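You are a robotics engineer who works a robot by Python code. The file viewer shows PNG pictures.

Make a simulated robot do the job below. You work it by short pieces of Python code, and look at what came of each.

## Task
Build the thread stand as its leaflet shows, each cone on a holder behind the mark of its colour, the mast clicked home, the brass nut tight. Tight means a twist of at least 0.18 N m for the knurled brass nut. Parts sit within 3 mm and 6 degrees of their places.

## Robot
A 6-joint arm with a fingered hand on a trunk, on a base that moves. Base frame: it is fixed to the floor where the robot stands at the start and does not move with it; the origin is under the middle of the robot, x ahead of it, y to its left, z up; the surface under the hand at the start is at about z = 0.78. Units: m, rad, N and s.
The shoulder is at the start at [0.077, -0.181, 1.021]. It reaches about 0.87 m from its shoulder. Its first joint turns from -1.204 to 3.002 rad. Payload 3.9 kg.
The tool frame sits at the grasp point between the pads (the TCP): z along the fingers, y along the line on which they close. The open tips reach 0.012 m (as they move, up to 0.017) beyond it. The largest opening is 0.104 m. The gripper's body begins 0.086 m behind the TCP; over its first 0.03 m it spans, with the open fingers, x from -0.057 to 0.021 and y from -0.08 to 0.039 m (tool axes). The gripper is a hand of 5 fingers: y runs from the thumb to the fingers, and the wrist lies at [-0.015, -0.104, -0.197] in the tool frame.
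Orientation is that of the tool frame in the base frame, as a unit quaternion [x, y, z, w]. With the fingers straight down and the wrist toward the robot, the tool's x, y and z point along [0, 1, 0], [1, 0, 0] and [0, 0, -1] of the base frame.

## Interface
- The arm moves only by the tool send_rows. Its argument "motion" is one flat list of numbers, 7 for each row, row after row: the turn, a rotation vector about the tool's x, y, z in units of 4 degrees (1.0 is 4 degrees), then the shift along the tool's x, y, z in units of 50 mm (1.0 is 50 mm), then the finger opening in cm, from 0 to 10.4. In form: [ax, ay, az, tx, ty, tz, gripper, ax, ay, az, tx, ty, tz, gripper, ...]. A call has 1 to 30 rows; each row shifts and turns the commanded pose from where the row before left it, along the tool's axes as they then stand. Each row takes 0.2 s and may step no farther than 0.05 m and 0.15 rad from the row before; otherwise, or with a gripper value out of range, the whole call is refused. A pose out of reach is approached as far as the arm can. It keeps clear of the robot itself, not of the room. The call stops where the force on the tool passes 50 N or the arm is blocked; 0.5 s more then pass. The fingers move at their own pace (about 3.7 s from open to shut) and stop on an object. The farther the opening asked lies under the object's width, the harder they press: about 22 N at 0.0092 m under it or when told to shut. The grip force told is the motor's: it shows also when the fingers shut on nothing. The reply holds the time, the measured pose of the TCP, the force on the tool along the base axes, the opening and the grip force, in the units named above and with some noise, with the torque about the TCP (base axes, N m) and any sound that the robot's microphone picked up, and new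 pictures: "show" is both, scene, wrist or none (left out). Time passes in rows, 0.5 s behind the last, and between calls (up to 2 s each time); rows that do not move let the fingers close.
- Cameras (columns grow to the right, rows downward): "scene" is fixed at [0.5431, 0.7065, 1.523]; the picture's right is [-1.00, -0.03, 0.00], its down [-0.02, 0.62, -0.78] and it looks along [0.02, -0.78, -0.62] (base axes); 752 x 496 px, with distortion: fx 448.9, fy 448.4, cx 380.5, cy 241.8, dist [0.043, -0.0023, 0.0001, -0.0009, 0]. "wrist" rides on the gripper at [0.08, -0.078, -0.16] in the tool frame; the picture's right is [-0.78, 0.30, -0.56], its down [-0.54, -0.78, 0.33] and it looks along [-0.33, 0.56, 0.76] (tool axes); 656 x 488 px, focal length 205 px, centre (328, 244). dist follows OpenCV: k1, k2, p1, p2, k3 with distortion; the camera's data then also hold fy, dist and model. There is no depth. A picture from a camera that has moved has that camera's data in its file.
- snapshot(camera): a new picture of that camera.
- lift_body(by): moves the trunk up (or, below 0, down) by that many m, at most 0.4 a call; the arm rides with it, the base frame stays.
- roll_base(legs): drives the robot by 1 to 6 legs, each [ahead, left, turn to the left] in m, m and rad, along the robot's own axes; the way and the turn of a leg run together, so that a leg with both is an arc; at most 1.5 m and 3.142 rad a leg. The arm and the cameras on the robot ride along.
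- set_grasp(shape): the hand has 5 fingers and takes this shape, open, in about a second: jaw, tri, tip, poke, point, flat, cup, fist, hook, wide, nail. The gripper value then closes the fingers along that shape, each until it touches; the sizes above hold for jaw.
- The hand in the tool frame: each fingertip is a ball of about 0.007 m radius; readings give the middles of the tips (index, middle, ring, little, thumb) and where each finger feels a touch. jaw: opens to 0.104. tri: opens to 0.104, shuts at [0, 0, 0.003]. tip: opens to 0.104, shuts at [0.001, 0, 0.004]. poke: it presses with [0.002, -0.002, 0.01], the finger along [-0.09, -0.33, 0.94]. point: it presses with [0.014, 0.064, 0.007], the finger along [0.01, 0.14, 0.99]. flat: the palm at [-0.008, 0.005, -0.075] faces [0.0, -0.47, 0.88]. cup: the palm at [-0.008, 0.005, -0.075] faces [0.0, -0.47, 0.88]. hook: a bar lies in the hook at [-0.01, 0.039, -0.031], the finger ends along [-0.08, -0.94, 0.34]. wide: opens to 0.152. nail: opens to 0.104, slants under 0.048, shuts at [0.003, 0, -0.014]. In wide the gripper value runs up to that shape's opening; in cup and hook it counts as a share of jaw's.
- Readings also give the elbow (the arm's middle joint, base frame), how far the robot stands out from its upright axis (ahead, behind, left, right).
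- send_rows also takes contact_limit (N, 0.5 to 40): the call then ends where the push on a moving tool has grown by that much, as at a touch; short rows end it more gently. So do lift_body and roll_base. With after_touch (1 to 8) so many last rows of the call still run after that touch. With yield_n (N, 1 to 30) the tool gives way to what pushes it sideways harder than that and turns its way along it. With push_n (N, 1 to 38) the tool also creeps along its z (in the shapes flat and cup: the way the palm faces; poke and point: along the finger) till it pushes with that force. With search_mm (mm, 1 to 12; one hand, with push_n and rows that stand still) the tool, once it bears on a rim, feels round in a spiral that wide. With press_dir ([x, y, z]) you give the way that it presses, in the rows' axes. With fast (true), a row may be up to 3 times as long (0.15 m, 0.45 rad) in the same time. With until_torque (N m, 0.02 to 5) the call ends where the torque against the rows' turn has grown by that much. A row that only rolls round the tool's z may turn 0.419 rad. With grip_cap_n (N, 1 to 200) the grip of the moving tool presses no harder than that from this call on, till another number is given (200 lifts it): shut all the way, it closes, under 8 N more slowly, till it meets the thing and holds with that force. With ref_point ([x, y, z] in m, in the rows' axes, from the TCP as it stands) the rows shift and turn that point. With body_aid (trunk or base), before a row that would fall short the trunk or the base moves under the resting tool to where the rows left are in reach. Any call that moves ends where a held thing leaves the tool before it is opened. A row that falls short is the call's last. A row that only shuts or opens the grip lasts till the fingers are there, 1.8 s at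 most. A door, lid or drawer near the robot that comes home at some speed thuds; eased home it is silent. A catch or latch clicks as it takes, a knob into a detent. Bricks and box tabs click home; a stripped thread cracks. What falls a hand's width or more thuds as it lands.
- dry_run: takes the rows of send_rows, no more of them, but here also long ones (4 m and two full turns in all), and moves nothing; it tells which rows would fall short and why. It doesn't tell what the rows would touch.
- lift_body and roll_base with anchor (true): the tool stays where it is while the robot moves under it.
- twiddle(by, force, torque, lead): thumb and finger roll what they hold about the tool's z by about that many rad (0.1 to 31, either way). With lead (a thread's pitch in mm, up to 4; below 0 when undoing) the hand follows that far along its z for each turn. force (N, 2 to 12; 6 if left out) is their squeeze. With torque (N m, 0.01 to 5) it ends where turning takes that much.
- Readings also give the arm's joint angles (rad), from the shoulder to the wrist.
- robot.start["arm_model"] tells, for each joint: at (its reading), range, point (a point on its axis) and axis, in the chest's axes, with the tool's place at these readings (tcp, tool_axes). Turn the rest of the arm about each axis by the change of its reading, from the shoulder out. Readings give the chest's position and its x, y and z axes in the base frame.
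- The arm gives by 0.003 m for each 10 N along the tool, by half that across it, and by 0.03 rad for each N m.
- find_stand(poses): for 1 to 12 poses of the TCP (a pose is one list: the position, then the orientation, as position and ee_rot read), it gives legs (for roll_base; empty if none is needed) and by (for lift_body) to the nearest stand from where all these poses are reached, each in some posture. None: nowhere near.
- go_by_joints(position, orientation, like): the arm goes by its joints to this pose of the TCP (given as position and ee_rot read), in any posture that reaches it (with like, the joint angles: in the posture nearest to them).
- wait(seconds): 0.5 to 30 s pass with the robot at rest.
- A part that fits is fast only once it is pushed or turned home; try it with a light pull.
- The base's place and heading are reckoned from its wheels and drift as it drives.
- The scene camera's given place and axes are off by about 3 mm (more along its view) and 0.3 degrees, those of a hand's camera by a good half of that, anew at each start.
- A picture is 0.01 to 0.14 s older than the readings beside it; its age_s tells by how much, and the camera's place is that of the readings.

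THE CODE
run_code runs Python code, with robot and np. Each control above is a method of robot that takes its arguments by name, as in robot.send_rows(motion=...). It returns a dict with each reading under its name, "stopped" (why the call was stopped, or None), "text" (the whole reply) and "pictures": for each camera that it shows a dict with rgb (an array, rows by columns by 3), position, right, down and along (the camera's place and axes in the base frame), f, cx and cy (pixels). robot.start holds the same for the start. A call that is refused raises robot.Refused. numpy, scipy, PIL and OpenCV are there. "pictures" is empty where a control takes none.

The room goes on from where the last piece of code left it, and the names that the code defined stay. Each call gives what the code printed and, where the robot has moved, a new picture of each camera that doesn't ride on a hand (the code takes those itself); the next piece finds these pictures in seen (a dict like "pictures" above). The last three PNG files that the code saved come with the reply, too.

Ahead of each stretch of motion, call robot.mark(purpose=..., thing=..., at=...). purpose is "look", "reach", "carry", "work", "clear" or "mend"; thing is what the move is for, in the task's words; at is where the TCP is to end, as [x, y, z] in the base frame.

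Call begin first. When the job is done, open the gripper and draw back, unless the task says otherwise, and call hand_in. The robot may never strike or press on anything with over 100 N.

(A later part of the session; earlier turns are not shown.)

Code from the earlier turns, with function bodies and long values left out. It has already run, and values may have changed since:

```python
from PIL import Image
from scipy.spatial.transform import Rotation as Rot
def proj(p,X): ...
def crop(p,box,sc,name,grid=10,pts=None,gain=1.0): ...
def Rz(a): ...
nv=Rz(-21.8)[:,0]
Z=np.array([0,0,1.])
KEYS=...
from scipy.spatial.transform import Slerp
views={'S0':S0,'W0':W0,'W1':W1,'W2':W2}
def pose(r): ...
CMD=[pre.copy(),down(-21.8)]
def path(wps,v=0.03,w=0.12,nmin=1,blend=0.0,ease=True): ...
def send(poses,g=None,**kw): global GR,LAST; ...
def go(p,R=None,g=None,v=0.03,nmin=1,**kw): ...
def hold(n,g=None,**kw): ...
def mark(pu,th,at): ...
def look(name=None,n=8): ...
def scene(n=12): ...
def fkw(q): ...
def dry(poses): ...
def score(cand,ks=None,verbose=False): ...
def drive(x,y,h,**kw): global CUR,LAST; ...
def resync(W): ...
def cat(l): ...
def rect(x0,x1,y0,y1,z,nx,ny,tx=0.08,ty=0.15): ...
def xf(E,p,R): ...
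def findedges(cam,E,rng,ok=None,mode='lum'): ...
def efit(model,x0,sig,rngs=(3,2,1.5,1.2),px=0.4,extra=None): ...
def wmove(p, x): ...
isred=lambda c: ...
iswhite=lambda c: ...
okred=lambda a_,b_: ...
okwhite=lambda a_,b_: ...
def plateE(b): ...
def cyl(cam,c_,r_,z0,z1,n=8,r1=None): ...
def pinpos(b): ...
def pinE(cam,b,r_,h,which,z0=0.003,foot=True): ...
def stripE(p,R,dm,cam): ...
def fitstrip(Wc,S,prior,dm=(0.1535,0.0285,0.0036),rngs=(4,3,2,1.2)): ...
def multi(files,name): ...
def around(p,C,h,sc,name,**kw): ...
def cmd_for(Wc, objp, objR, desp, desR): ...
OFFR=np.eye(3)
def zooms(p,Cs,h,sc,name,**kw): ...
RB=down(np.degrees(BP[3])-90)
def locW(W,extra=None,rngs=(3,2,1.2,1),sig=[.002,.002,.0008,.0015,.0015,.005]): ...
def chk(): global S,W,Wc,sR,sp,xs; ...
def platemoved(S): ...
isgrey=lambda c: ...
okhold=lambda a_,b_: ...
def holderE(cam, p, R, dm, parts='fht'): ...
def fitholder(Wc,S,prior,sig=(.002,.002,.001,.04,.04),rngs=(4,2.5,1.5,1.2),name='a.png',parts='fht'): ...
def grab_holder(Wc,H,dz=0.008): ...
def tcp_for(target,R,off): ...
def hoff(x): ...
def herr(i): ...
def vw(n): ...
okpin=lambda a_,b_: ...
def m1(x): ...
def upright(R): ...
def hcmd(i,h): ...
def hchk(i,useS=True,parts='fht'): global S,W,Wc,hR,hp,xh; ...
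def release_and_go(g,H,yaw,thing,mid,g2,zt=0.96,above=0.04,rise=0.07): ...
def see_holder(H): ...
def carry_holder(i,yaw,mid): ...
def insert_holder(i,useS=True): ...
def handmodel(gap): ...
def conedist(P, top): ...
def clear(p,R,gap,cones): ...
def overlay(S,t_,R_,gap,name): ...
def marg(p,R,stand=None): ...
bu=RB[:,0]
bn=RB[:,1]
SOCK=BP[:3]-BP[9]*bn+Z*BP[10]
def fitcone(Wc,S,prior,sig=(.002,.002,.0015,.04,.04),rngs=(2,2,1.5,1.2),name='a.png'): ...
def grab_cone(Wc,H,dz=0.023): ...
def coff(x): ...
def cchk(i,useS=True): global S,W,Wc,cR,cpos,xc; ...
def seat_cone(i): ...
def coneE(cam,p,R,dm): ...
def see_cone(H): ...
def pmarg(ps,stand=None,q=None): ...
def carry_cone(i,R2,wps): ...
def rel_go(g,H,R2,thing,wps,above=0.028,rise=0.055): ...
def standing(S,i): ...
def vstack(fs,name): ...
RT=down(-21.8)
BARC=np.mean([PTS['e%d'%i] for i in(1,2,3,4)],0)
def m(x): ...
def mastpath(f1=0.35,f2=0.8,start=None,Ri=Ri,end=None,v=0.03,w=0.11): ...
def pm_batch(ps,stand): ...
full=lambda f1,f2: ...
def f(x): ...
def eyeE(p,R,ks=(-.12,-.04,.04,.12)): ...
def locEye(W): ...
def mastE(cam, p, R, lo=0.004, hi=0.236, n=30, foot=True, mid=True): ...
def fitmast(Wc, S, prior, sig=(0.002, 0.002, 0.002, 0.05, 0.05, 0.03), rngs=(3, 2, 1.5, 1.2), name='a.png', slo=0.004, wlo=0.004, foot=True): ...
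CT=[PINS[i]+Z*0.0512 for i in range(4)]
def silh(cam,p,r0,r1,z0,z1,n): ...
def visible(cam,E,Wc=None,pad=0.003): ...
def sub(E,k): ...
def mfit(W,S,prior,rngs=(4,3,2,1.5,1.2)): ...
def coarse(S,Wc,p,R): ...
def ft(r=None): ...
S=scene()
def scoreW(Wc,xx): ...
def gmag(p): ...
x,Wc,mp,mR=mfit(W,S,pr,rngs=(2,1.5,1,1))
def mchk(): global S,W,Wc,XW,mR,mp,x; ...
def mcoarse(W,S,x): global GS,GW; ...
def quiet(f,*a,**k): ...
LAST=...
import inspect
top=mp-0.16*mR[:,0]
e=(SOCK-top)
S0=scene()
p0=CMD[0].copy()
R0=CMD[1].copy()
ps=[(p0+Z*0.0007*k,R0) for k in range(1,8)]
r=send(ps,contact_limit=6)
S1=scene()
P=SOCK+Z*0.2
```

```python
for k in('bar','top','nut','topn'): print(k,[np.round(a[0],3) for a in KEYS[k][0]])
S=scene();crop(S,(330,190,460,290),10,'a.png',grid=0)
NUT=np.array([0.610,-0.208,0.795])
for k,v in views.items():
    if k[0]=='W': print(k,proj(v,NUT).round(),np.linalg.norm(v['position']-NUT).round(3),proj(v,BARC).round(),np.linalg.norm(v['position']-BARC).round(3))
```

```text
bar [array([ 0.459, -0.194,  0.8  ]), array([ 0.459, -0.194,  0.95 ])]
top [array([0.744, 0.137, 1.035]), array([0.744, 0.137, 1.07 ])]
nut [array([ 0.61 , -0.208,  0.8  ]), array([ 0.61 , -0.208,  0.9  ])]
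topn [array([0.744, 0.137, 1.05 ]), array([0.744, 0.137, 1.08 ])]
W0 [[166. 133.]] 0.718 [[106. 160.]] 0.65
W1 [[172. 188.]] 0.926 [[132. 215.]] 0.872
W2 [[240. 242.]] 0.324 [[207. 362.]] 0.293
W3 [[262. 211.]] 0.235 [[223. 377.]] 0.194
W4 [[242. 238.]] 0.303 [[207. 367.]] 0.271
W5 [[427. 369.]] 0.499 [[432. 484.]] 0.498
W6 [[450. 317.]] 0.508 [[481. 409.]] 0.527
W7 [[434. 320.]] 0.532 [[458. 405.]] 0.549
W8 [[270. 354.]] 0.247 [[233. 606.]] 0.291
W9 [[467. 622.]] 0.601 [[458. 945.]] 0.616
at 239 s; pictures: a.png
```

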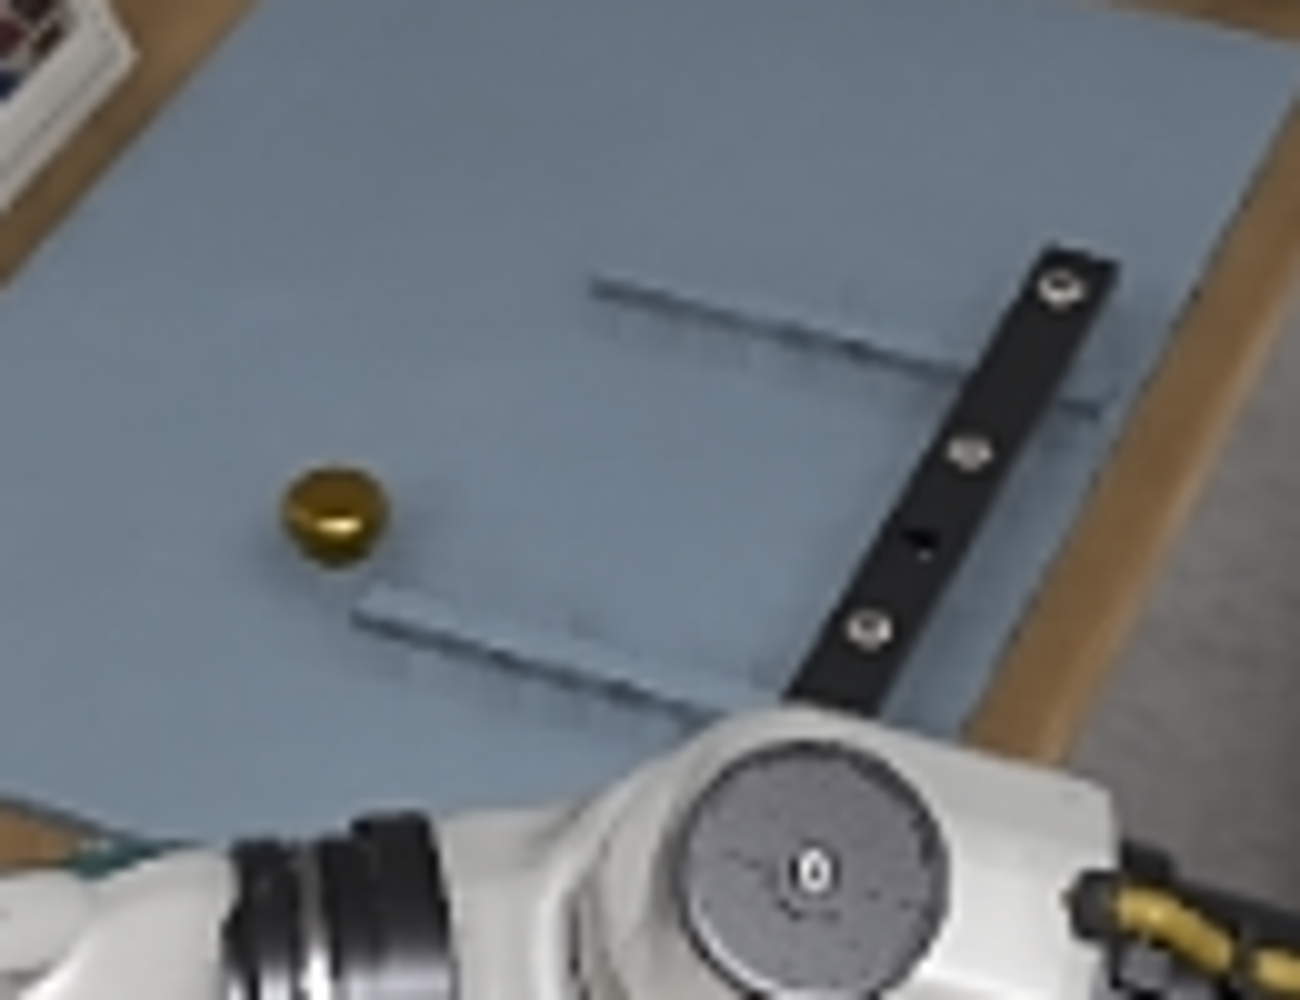

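```python
def mclear(p,R,gap):
    C=handmodel(gap);P=p+C[:,:3]@R.T;zz=np.clip(P[:,2],0.8,1.053);Q=np.c_[np.tile(SOCK[:2],(len(P),1)),zz]
    return float((np.linalg.norm(P-Q,axis=1)-C[:,3]-0.0075).min())
print(score((0.1494,0.4336,-6.6,0),['bar','top','nut','topn'],True))
ST=(0.022,0.282,-0.4,0);print(score(ST,['bar','top','nut','topn'],True))
def tocur(p,R,ST):
    x0,y0,h0=LAST['robot x, y, heading'];D=Rz(np.degrees(h0)-ST[2]);return D@(p-[ST[0],ST[1],0])+[x0,y0,0],D@R
pe,Re=tocur(np.r_[BARC[:2],0.93],RT,ST);print(pe)
p0=pose(LAST)[0];R0=CMD[1].copy();sl=Slerp([0,1],Rot.from_matrix([R0,Re]))
wps=[(p0-bn*0.045+Z*0.04,R0),(p0-bn*0.10+Z*0.07-bu*0.05,sl(0.35).as_matrix()),(pe+Z*0.06+bu*0.06,sl(0.85).as_matrix()),(pe,Re)]
ps=path(wps,v=0.025,w=0.11,blend=0.03);print(len(ps),pmarg(ps),dry(ps[:30]))
print([int(1000*min(clear(p,R,0.045,CT))) for p,R in ps]);print([int(1000*mclear(p,R,0.045)) for p,R in ps]);print(clear(p0,R0,0.045,CT))
```

```text
bar . [-0.18  0.92  1.38  0.86 -0.63  0.17] [-0.13  1.15  1.67  1.09 -0.97  0.31]
top 37 [ 0.76 -0.1   1.4  -0.33 -1.55  0.35] [ 0.82 -0.1   1.42 -0.34 -1.63  0.33]
nut . . . . 16 25 24 13 . . . . . . [ 0.65  0.49  0.59  0.02 -0.74  0.63] [ 0.54  0.59  1.05  0.13 -1.12  0.63]
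topn . 8 10 17 25 26 31 35 34 32 29 24 19 12 [ 0.78 -0.08  1.43 -0.27 -1.59  0.27] [ 0.84 -0.08  1.44 -0.27 -1.65  0.26]
{'bar': np.float64(-0.7332662897991231), 'top': np.float64(0.37231716306812723), 'nut': np.float64(0.250468425007061), 'topn': np.float64(0.35847122083657323)}
bar 27 [-0.01  0.59  1.53  0.33 -0.92  0.45] [-0.09  0.97  1.91  0.57 -1.16  0.72]
top 27 [ 1.15 -0.23  0.57 -0.52 -1.23  0.74] [ 1.19 -0.23  0.61 -0.5  -1.3   0.71]
nut . . . . . 18 27 27 18 . . . . . [ 0.69  0.37  0.65  0.18 -0.74  0.18] [ 0.62  0.44  1.08  0.22 -1.09  0.25]
topn . . . . . . 18 28 34 37 31 16 . . [ 1.11 -0.14  0.8  -0.07 -1.26  0.01] [ 1.15 -0.14  0.82 -0.06 -1.32  0.01]
{'bar': np.float64(0.27382241837870114), 'top': np.float64(0.2732988603468784), 'nut': np.float64(0.2784333433621472), 'topn': np.float64(0.37168184039195656)}
[ 0.5333 -0.0873  0.93  ]
27 (array([ 20,  22,  19,  13,   1,  -8, -17, -26, -34, -41, -46, -42, -29, -11,   7,  27,  38,  39,  40,  38,  36,  34,  33,  33,  33,  33,  33]), np.float64(0.17), array([-0.0615,  0.8859,  1.8675,  0.51  , -1.161 ,  0.6639])) row 5, 6, 7, 8, 9, 10, 11, 12 (row 5: the arm would meet the robot's body; short by 0.004 m and 0.035 rad; another posture of the arm reaches the last pose; with body_aid the robot looks for a place from which the rows are in reach)
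[42, 53, 63, 72, 78, 81, 83, 86, 91, 97, 103, 107, 100, 94, 91, 91, 90, 88, 91, 97, 104, 111, 116, 120, 127, 134, 143]
[11, 16, 24, 33, 38, 40, 42, 46, 51, 57, 64, 70, 76, 82, 90, 101, 116, 133, 151, 169, 187, 202, 217, 228, 231, 235, 240]
[0.0688670397214716, 0.029223352899694105, 0.027887820260975096, 0.06226876463250585]
at 239 s; pictures: scene
```

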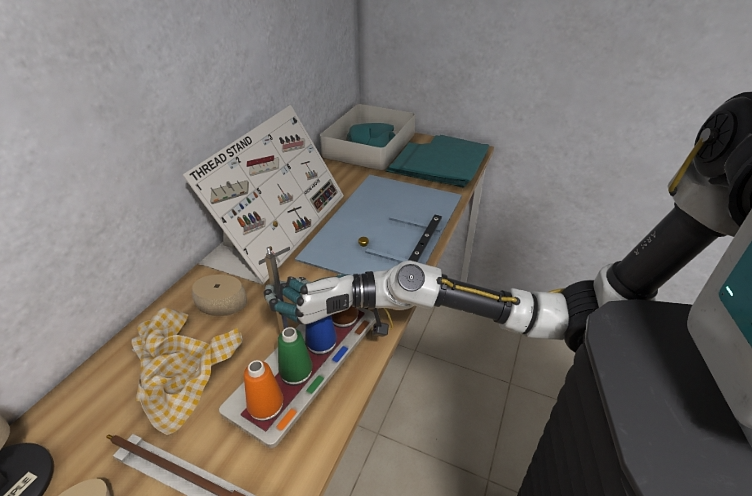

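```python
rng=np.random.default_rng(1)
def mk(y):
    R1=Rot.from_rotvec(y[3:6]).as_matrix()@sl(0.2).as_matrix();R2=Rot.from_rotvec(y[9:12]).as_matrix()@sl(0.6).as_matrix()
    return [(p0-bn*0.04+Z*0.02+y[:3]*0.1,R1),(p0-bn*0.075+Z*0.03-bu*0.08+y[6:9]*0.2,R2),(pe+Z*0.04+bu*0.07+bn*0.02,sl(0.92).as_matrix()),(pe,Re)]
def cost(y):
    ps=path(mk(y),v=0.03,w=0.13,blend=0.025);m,dq,q=pmarg(ps)
    c1=min(min(clear(p,R,0.045,CT)) for p,R in ps);c2=[mclear(p,R,0.045) for p,R in ps]
    return -min(m.min(),20)+1000*max(0,0.03-c1)+2000*max(0,0.011-min(c2))+1000*max(0,0.028-min(c2[4:]))+0.3*len(ps)+3*np.sum(y**2)
y=np.zeros(12);c=cost(y);print(c)
import time;t0=time.time()
while time.time()-t0<25:
    y2=y+rng.normal(size=12)*0.06*(rng.random(12)<0.4);c2=cost(y2)
    if c2<c:y,c=y2,c2
print(c,y)
ps=path(mk(y),v=0.025,w=0.11,blend=0.025);print(len(ps),pmarg(ps),dry(ps[:30]))
print([int(1000*min(clear(p,R,0.045,CT))) for p,R in ps]);print([int(1000*mclear(p,R,0.045)) for p,R in ps]);print([w[0].round(3) for w in mk(y)])
```

```text
45.16286379866521
-11.981102398962319 [-0.1566  0.0349 -0.1957 -0.0031  0.0448  0.327  -0.1188 -0.0405  0.0047  0.1841  0.0475  0.2191]
28 (array([21, 24, 27, 30, 32, 28, 24, 21, 20, 20, 21, 24, 28, 35, 39, 39, 41, 44, 44, 44, 43, 43, 42, 40, 38, 37, 35, 33]), np.float64(0.16), array([-0.0615,  0.8859,  1.8675,  0.51  , -1.161 ,  0.6639])) ok
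[35, 37, 36, 34, 32, 32, 33, 35, 38, 44, 51, 56, 58, 62, 66, 67, 66, 65, 63, 66, 75, 87, 96, 104, 113, 122, 132, 143]
[11, 15, 21, 30, 37, 39, 38, 38, 39, 42, 47, 54, 60, 68, 76, 81, 91, 105, 122, 141, 160, 178, 194, 202, 211, 220, 230, 240]
[array([0.697, 0.165, 0.961]), array([0.619, 0.101, 0.992]), array([ 0.585, -0.036,  0.97 ]), array([ 0.533, -0.087,  0.93 ])]
at 239 s; pictures: scene
```

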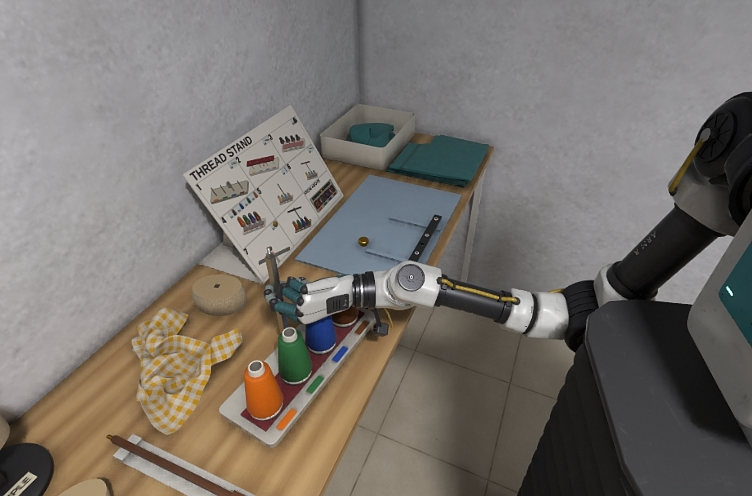

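```python
y3=y.copy();y3[2]+=0.12;y3[8]+=0.05
ps=path(mk(y3),v=0.025,w=0.11,blend=0.025);m=pmarg(ps)[0];print(m,dry(ps[:30]),[int(1000*min(clear(p,R,0.045,CT))) for p,R in ps])
assert m.min()>12 and dry(ps[:30])=='ok'
mark('clear','mast',p0-Z*0.001)
r=send([(p0-Z*0.001,R0)]);r=hold(1,4.5)
print(r['finger_gap'])
assert r['finger_gap']>0.035
ps=path(mk(y3),v=0.025,w=0.11,blend=0.025)
mark('reach','guide bar',pe)
r=send(ps,4.5)
W=look('W10');S=scene();Image.fromarray(W['rgb']).resize((1312,976)).save('c.png')
around(S,SOCK+Z*0.19,30,14,'a.png',grid=0,pts=np.array([SOCK+Z*0.2055,SOCK+Z*0.224]))
platemoved(S)
for i in range(4): standing(S,i)
```

```text
[21 25 28 30 32 28 24 22 21 21 22 25 30 37 37 38 40 43 44 43 43 43 42 40 38 37 35 33] ok [37, 41, 43, 43, 43, 44, 45, 47, 49, 54, 61, 65, 67, 71, 75, 75, 73, 72, 67, 69, 77, 87, 96, 104, 113, 122, 132, 143]
t 239.9 pos [0.747  0.1411 0.9603] err mm [ 0.  -0.5  0.7] mrad [ 2.1 -3.3 -2.8] {'stopped': None, 'force': [-0.8, -3.5, -2.6], 'moment': [-0.02, 0.02, -0.04], 'finger_gap': 0.0045, 'finger_force': 11.1, 'touch': [[0.008, 0.0037, 0.004], [-0.0085, 0.005, 0.0035], None, None, [0.0011, -0.0082, 0.0049]], 'joint angles': [0.159, 0.087, 0.0, 1.651, 1.084, -0.314, -2.464], "joints allow a turn about the tool's z of": [0.0, -1.047]}
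t 241.5 pos [0.748  0.1433 0.9587] err mm [ 1.   1.7 -0.9] mrad [ 1.  -1.6 -1.1] {'stopped': None, 'force': [0.0, 0.7, 0.4], 'mean force': [-0.61, -0.88, 0.04], 'moment': [-0.03, 0.01, 0.0], 'finger_gap': 0.0454, 'finger_force': 0.0, 'joint angles': [0.161, 0.087, 0.0, 1.648, 1.093, -0.314, -2.471], "joints allow a turn about the tool's z of": [0.0, -1.047]}
0.0454
t 248.3 pos [ 0.536  -0.0868  0.928 ] err mm [ 2.7  0.5 -2. ] mrad [ 2.1 -3.4  9.9] {'stopped': None, 'force': [-0.1, 1.4, -0.2], 'moment': [0.0, 0.0, 0.01], 'finger_gap': 0.0454, 'finger_force': 0.1, 'joint angles': [-0.054, 0.873, 0.0, 1.874, 0.499, -1.169, 0.658], "joints allow a turn about the tool's z of": [1.571, -1.92]}
cam-tool minus cmd [ 2.3  1.  -1.6] [ 3.  -6.   6.9]
edges [(145, 210, 0.11)]
plate moved [0.3477 0.4809 0.1283] [0.1086 0.1305 1.0517]
edges [(63, 70, 0.1)]
cone 0 [ 0.7178 -0.5405 51.2661 -0.6377 -0.1528] [0.2061 0.6122 0.4802 4.8519 3.1876]
edges [(61, 70, 0.16)]
cone 1 [ 0.043  -0.734  51.3614 -1.4877 -1.9378] [0.2186 0.5481 0.4833 4.8164 3.2232]
edges [(64, 70, 0.15)]
cone 2 [-0.6188 -0.5832 51.365  -3.0085 -2.1956] [0.2216 0.4808 0.4849 4.6829 3.0807]
edges [(68, 70, 0.1)]
cone 3 [ 0.5052  0.6402 51.2718 -1.3414 -1.7011] [0.2362 0.406  0.4857 4.3888 3.0266]
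at 248 s; pictures: scene, c.png, a.png
```

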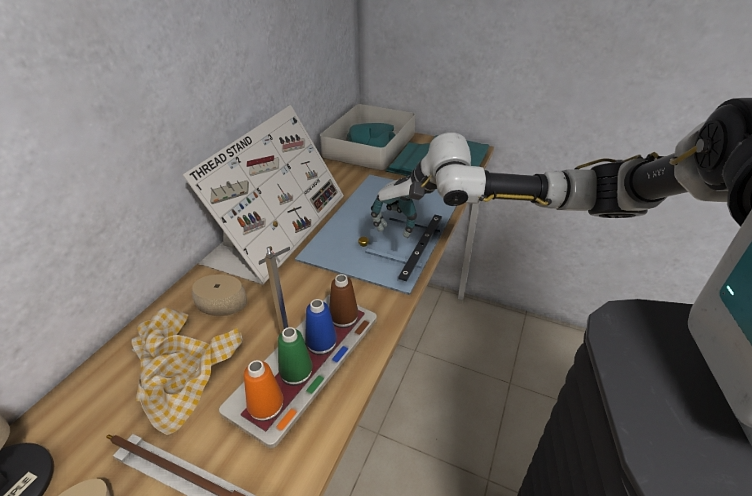

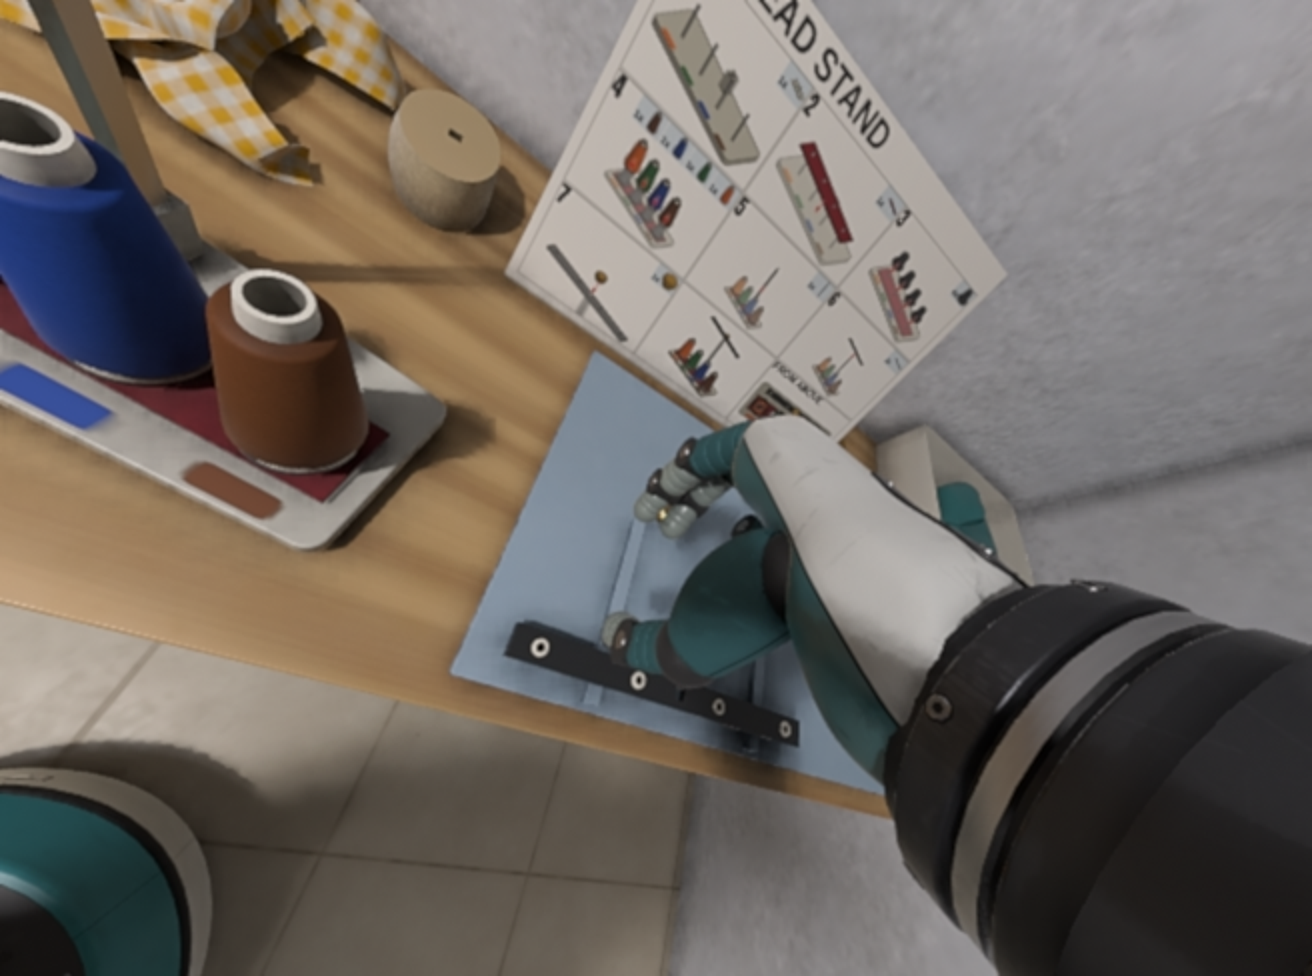

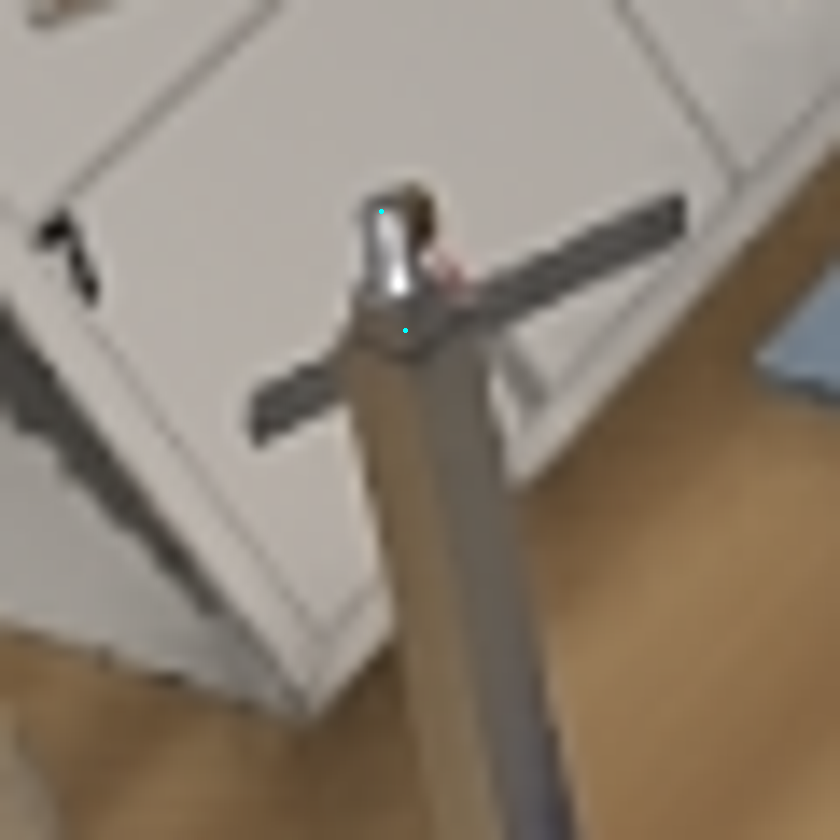

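```python
yw=[round(np.degrees(np.arctan2(k[0][1][1,1],k[0][1][0,1]))) for k in KEYS['topn']];print(yw)
res=[]
for x_ in np.arange(0.0,0.17,0.02):
  for y_ in np.arange(0.24,0.47,0.02):
    for h_ in(-20,-15,-10,-5,0):
        if np.dot([x_,y_,0],nv)>0.1: continue
        s=score((x_,y_,h_,0),['bar','top','nut','topn']);res.append((min(s['bar'],s['nut'],s['top']-0.08),x_,y_,h_,*s.values()))
res=np.array(sorted(res,reverse=True));print(res[:12].round(2))
for r_ in res[:4]: score((*r_[1:4],0),['bar','top','nut','topn'],True)
```

```text
[-130, -115, -100, -85, -70, -55, -40, -25, -10, 5, 20, 35, 50, 65]
[[  0.19   0.02   0.28   0.     0.27   0.27   0.28   0.37]
 [  0.18   0.02   0.3    0.     0.25   0.29   0.18   0.37]
 [  0.15   0.02   0.26   0.     0.29   0.23   0.35   0.36]
 [  0.14   0.04   0.28   0.     0.14   0.22   0.41   0.43]
 [  0.13   0.06   0.34  -5.     0.26   0.21   0.19   0.43]
 [  0.1    0.02   0.24   0.     0.31   0.18   0.41   0.31]
 [  0.08   0.04   0.26   0.     0.19   0.16   0.45   0.43]
 [  0.07   0.04   0.3    0.     0.07   0.28   0.34   0.47]
 [  0.07   0.08   0.34  -5.     0.08   0.15   0.34   0.47]
 [  0.07   0.08   0.36  -5.     0.07   0.23   0.25   0.47]
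 [  0.07   0.04   0.3   -5.     0.35   0.15   0.23   0.33]
 [  0.06   0.12   0.4  -10.     0.18   0.14   0.17   0.41]]
bar 26 [-0.02  0.6   1.53  0.33 -0.92  0.46] [-0.1   0.98  1.91  0.56 -1.16  0.74]
top 27 [ 1.16 -0.22  0.56 -0.52 -1.23  0.75] [ 1.2  -0.22  0.6  -0.5  -1.3   0.72]
nut . . . . . 18 27 28 19 . . . . . [ 0.69  0.38  0.65  0.18 -0.74  0.19] [ 0.61  0.45  1.08  0.22 -1.09  0.25]
topn . . . . . . 17 29 35 36 30 15 . . [ 1.12 -0.13  0.79 -0.07 -1.25  0.01] [ 1.16 -0.13  0.81 -0.06 -1.31  0.01]
bar 24 [-0.01  0.63  1.49  0.38 -0.88  0.43] [-0.12  1.04  1.87  0.62 -1.09  0.74]
top 28 [ 1.15 -0.19  0.59 -0.49 -1.23  0.71] [ 1.19 -0.19  0.63 -0.47 -1.3   0.68]
nut . . . . . 2 18 17 . . . . . . [ 0.78  0.36  0.46 -0.08 -0.68  0.57] [ 0.66  0.42  0.98  0.03 -1.1   0.53]
topn . . . . . . 20 32 37 36 30 13 . . [ 1.11 -0.14  0.77 -0.24 -1.25  0.28] [ 1.15 -0.15  0.79 -0.24 -1.31  0.27]
bar 28 [-0.03  0.55  1.58  0.28 -0.95  0.48] [-0.07  0.91  1.96  0.51 -1.23  0.72]
top 22 [ 1.18 -0.25  0.52 -0.54 -1.22  0.79] [ 1.21 -0.25  0.56 -0.52 -1.29  0.75]
nut . . . . 6 26 34 35 28 12 . . . . [ 0.63  0.35  0.75  0.14 -0.78  0.25] [ 0.59  0.42  1.14  0.18 -1.12  0.29]
topn . . . . . . 13 23 29 36 30 16 . . [ 1.12 -0.17  0.77 -0.1  -1.24  0.04] [ 1.16 -0.17  0.79 -0.1  -1.3   0.04]
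bar 13 [-0.1   0.64  1.6   0.33 -0.9   0.51] [-0.29  1.18  1.98  0.59 -1.01  0.94]
top 21 [ 1.05 -0.24  0.78 -0.53 -1.32  0.69] [ 1.1  -0.24  0.8  -0.52 -1.39  0.66]
nut . . . . 22 34 40 39 31 19 . . . . [ 0.58  0.35  0.8  -0.06 -0.85  0.61] [ 0.55  0.42  1.17  0.03 -1.18  0.57]
topn . . . . . 16 20 23 29 39 42 32 13 . [ 1.06 -0.09  0.94  0.13 -1.37 -0.27] [ 1.1  -0.09  0.95  0.13 -1.43 -0.26]
at 248 s; pictures: none, as the robot has not moved
```

```python
mark('reach','guide bar',np.r_[BARC[:2],0.93])
r=drive(0.026,0.286,-0.6)
W=look();resync(W);S=scene();Wc=locEye(W);print(Wc['tool'][0],r['position'])
crop(Wc,(170,200,450,400),5,'a.png',grid=0,pts=eyeE(BARC,RT)[0])
x_,y_,h_=LAST['robot x, y, heading'];score((x_,y_,np.degrees(h_),0),['bar','top','nut','topn'],True)
```

```text
base 0.0229 0.2832 -0.6875493541569879
t 250.2 pos [ 0.4605 -0.1942  0.9294] err mm [ 2.2  1.1 -0.6] mrad [ 4.5 -6.6  4. ] {'stopped': None, 'force': [0.1, 0.1, 0.0], 'moment': [0.02, -0.01, -0.01], 'finger_gap': 0.0454, 'finger_force': 0.2, 'joint angles': [-0.054, 0.869, 0.0, 1.88, 0.494, -1.175, 0.66]}
cam-tool minus cmd [ 3.8  2.  -1.1] [ 4.1 -7.7  3.8]
edges [(86, 112, 0.22)]
loc [ 0.0261 -1.024   0.2476 -0.0458  0.0097  5.6755] [0.2974 0.2914 0.4317 1.9542 1.9858 1.5207]
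[ 0.4621 -0.1944  0.9292] [0.4605, -0.1942, 0.9294]
bar 28 [-0.01  0.59  1.53  0.33 -0.92  0.44] [-0.08  0.96  1.91  0.56 -1.17  0.71]
top 26 [ 1.15 -0.23  0.58 -0.52 -1.23  0.74] [ 1.19 -0.23  0.61 -0.5  -1.3   0.71]
nut . . . . . 18 27 27 18 . . . . . [ 0.7   0.37  0.64  0.18 -0.73  0.18] [ 0.62  0.44  1.07  0.22 -1.09  0.24]
topn . . . . . . 19 27 33 37 31 16 . . [ 1.11 -0.14  0.8  -0.07 -1.26  0.  ] [ 1.15 -0.14  0.82 -0.06 -1.32  0.01]
at 250 s; pictures: scene, a.png
```

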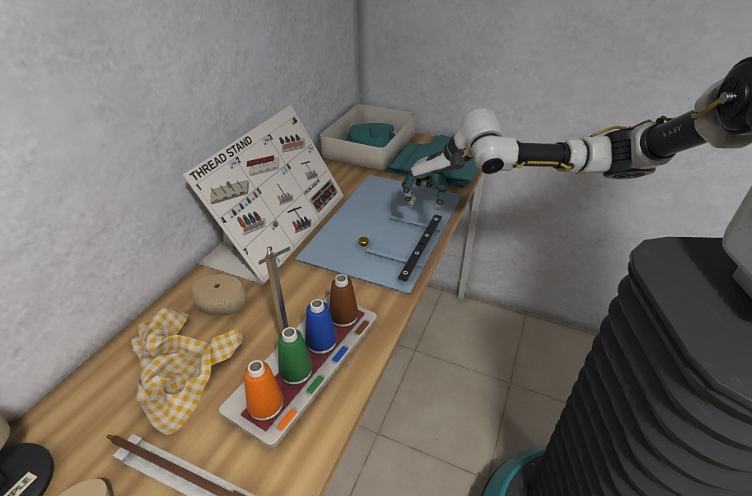

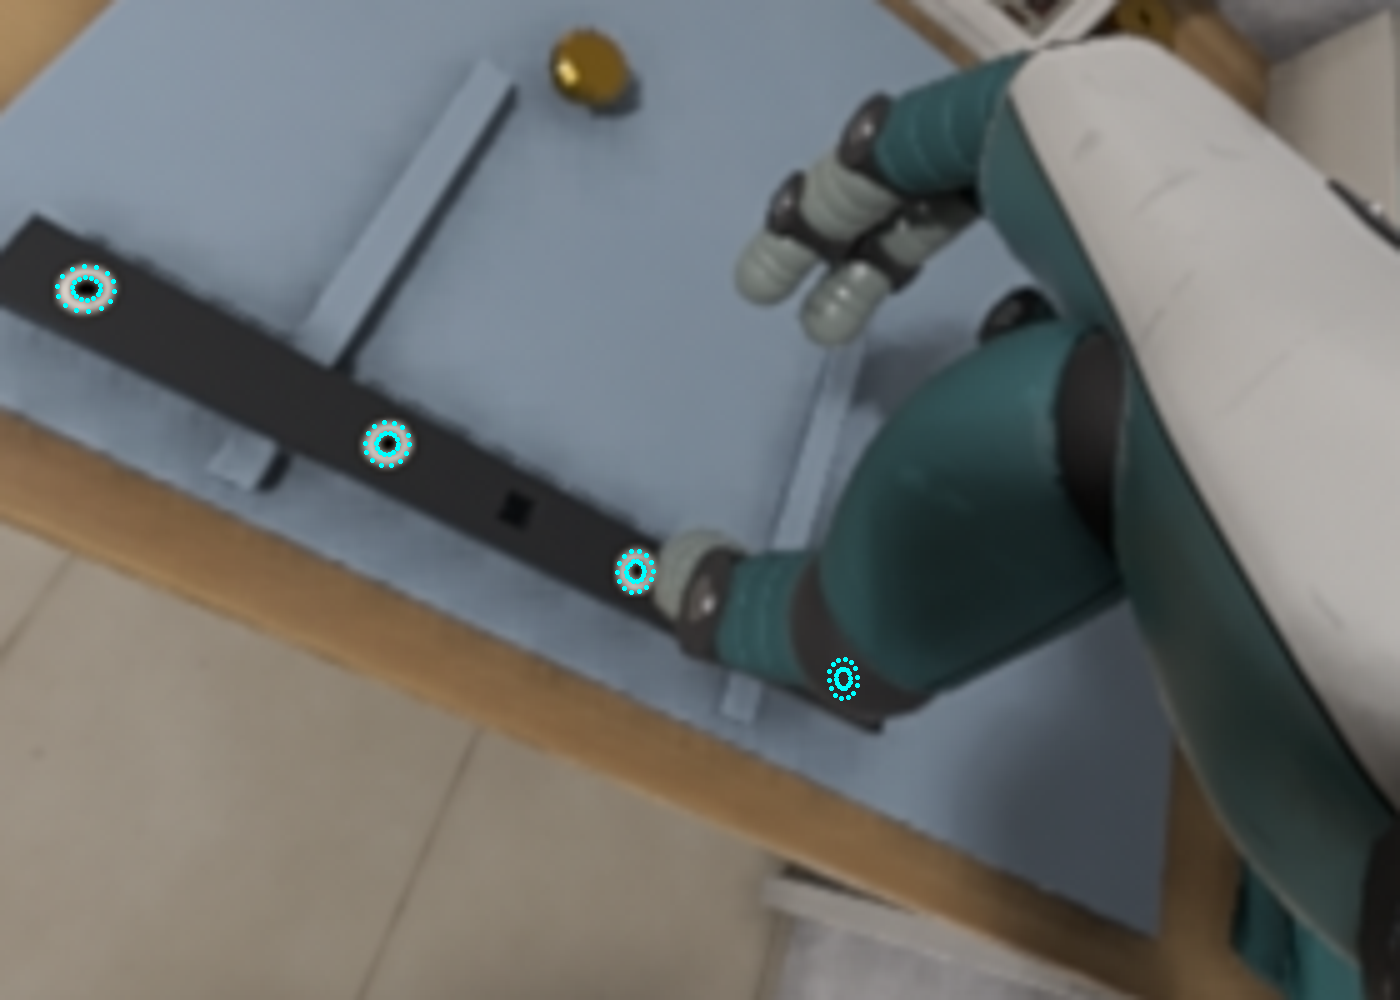

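```python
def aim(Wc,p,R):
    t_,R_=Wc['tool'];return CMD[0]+(p-t_),CMD[1]@R_.T@R
print(OFFR)
views['W11']=Wc
tp,tR=aim(Wc,np.r_[BARC[:2],0.83],RT)
mark('reach','guide bar',tp)
r=go(tp,tR,4.5,v=0.025)
W=look();S=scene();Wc=locEye(W);print((Wc['tool'][0]-BARC)@RT*1000,Rot.from_matrix(RT.T@Wc['tool'][1]).as_rotvec()*1000,r['fingertips'])
E=xf(cat([rect(-.14,.14,-.011,.011,0.001,60,6),rect(-.14,.14,-.011,.011,0.009,60,6)]),BARC,RT)
crop(Wc,(150,170,430,370),5,'a.png',grid=0,pts=np.r_[eyeE(BARC,RT)[0],E[0]],gain=1.5)
around(S,BARC,40,12,'b.png',grid=0,pts=E[0],gain=1.5)
```

```text
[[1. 0. 0.]
 [0. 1. 0.]
 [0. 0. 1.]]
t 251.6 pos [ 0.4584 -0.1908  0.8301] err mm [-0.5  3.   0.1] mrad [-3.6  4.5 -2.7] {'stopped': None, 'force': [0.7, 0.2, -0.3], 'moment': [0.0, 0.0, 0.02], 'finger_gap': 0.0454, 'finger_force': 0.0, 'joint angles': [-0.031, 0.634, 0.0, 1.641, 0.333, -1.009, 0.503], "joints allow a turn about the tool's z of": [2.443, -1.745]}
cam-tool minus cmd [-0.5  3.7 -1.9] [-1.4  5.7 -1.2]
edges [(94, 112, 0.15)]
loc [ 1.5347 -1.6622  1.2104  1.0475 -0.3695  1.5184] [0.1151 0.0946 0.1854 1.5305 1.9279 0.976 ]
[  2.5321  -0.824  -27.3238] [ 5.3308 -2.3096  5.273 ] [[0.0087, 0.0293, 0.0039], [-0.0091, 0.0292, 0.0039], [-0.0251, -0.0067, -0.0556], [-0.0364, -0.008, -0.0622], [-0.0005, -0.0313, 0.0024]]
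at 252 s; pictures: scene, a.png, b.png
```

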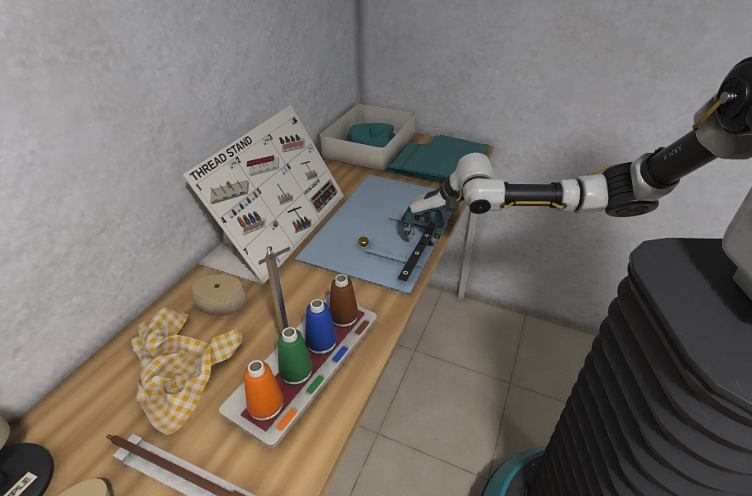

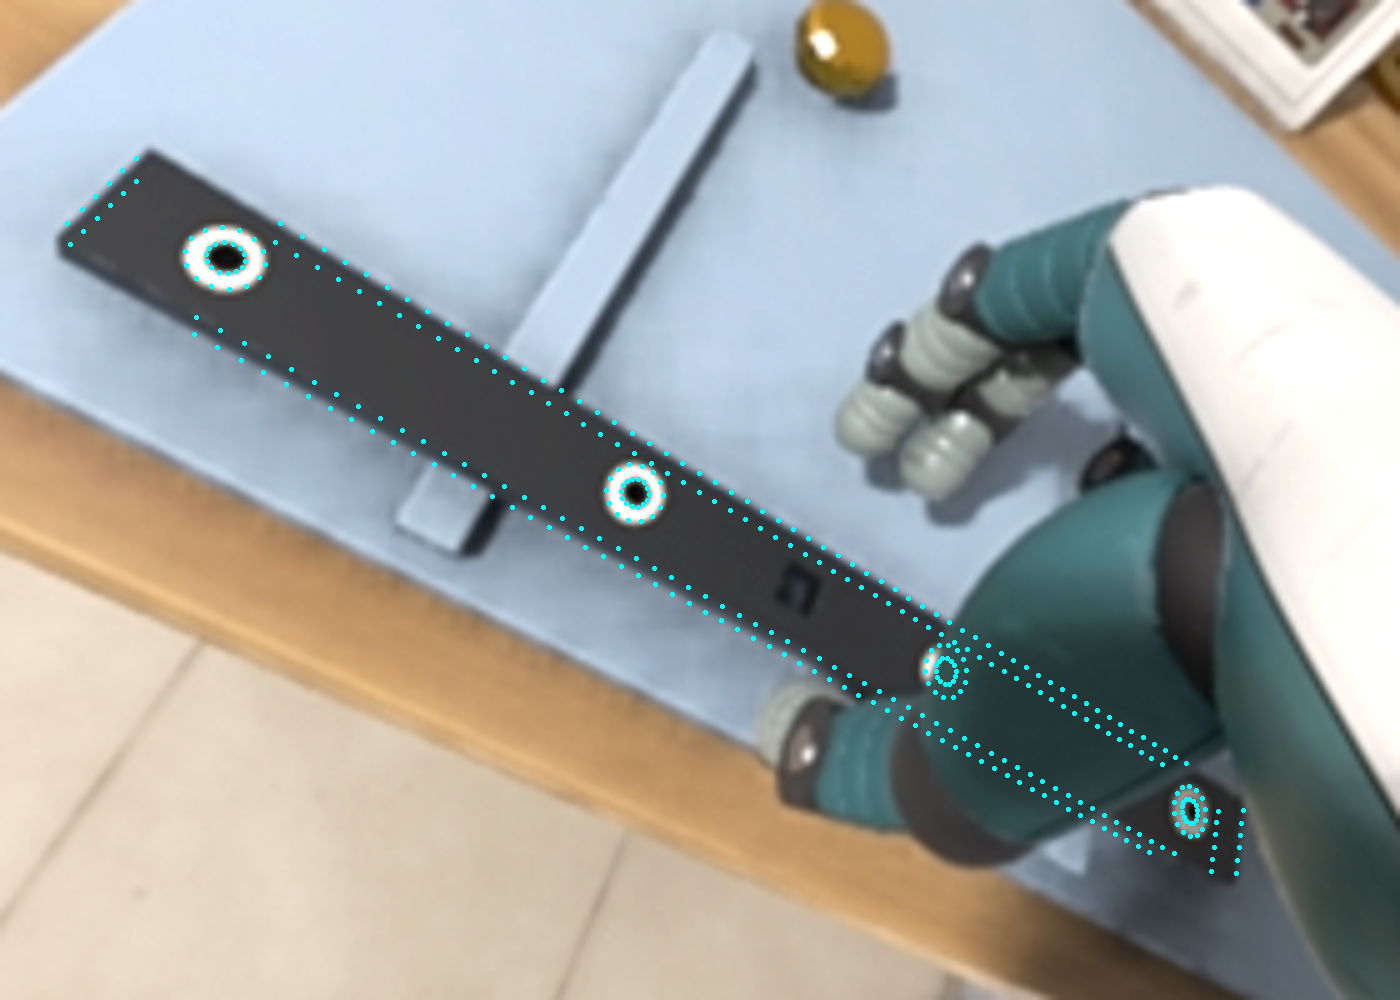

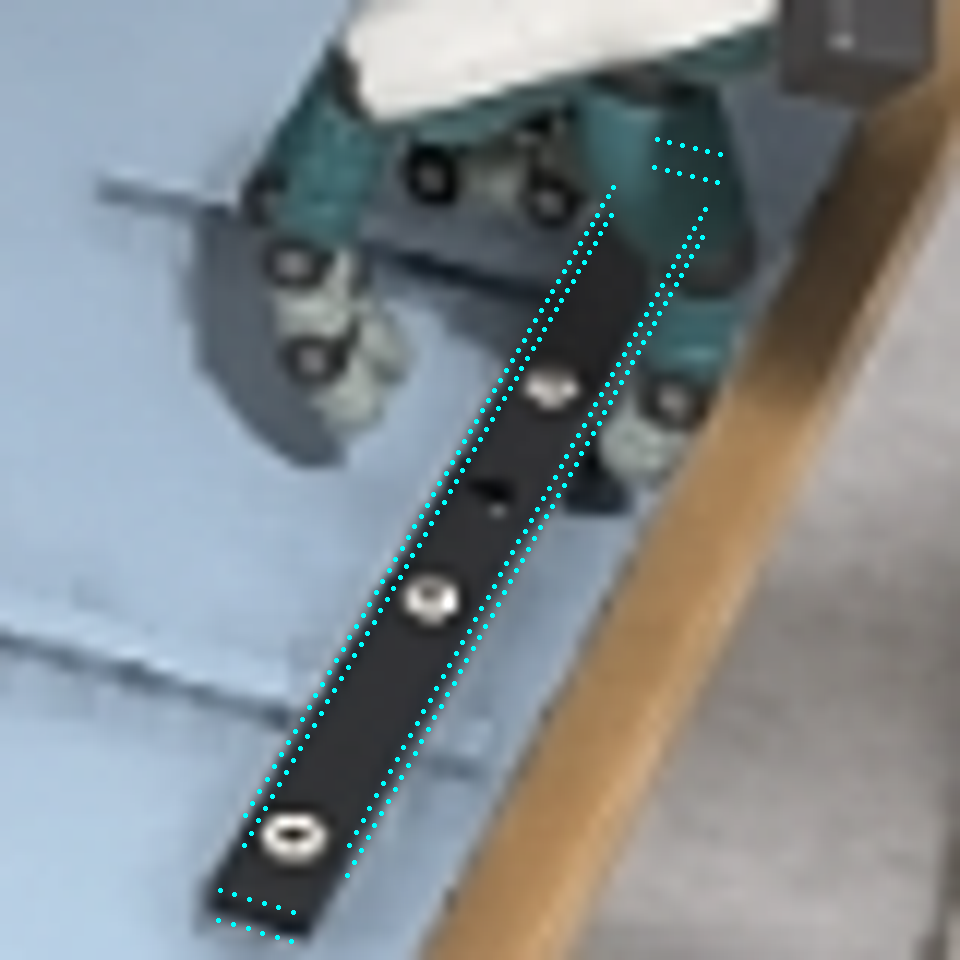

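```python
views['W12']=Wc
tp,tR=aim(Wc,BARC-Z*0.0015+nv*0.0005,RT)
mark('reach','guide bar',tp)
r=go(tp,tR,3.2,v=0.012)
W=look();S=scene();Wc=locEye(W);print((Wc['tool'][0]-BARC)@RT*1000,Rot.from_matrix(RT.T@Wc['tool'][1]).as_rotvec()*1000,r['fingertips'])
crop(Wc,(130,130,430,350),5,'a.png',grid=0,pts=np.r_[eyeE(BARC,RT)[0]],gain=1.5)
around(S,BARC,30,14,'b.png',grid=0,gain=1.5)
```

```text
t 252.9 pos [ 0.4611 -0.1938  0.8006] err mm [ 1.9  2.8 -0.6] mrad [-5.3  1.9  0.9] {'stopped': None, 'force': [0.3, -1.1, -0.7], 'moment': [0.02, 0.0, 0.0], 'finger_gap': 0.032, 'finger_force': 0.1, 'joint angles': [-0.012, 0.586, 0.0, 1.538, 0.318, -0.922, 0.447], "joints allow a turn about the tool's z of": [2.269, -1.571]}
cam-tool minus cmd [ 2.4  3.1 -1.2] [-1.4  1.7  2.3]
edges [(59, 112, 0.17)]
loc [ 0.2035 -1.7009  0.2167 -0.9113  0.3822 -0.0701] [0.1928 0.0985 0.2704 1.8495 1.9707 1.8522]
[-0.0702  2.2072  1.7717] [-3.7375 -0.6197 -1.9509] [[0.0085, 0.0232, 0.0042], [-0.0095, 0.0227, 0.0044], [-0.025, -0.0067, -0.0551], [-0.0364, -0.008, -0.0622], [0.0006, -0.0239, 0.0035]]
at 253 s; pictures: scene, a.png, b.png
```

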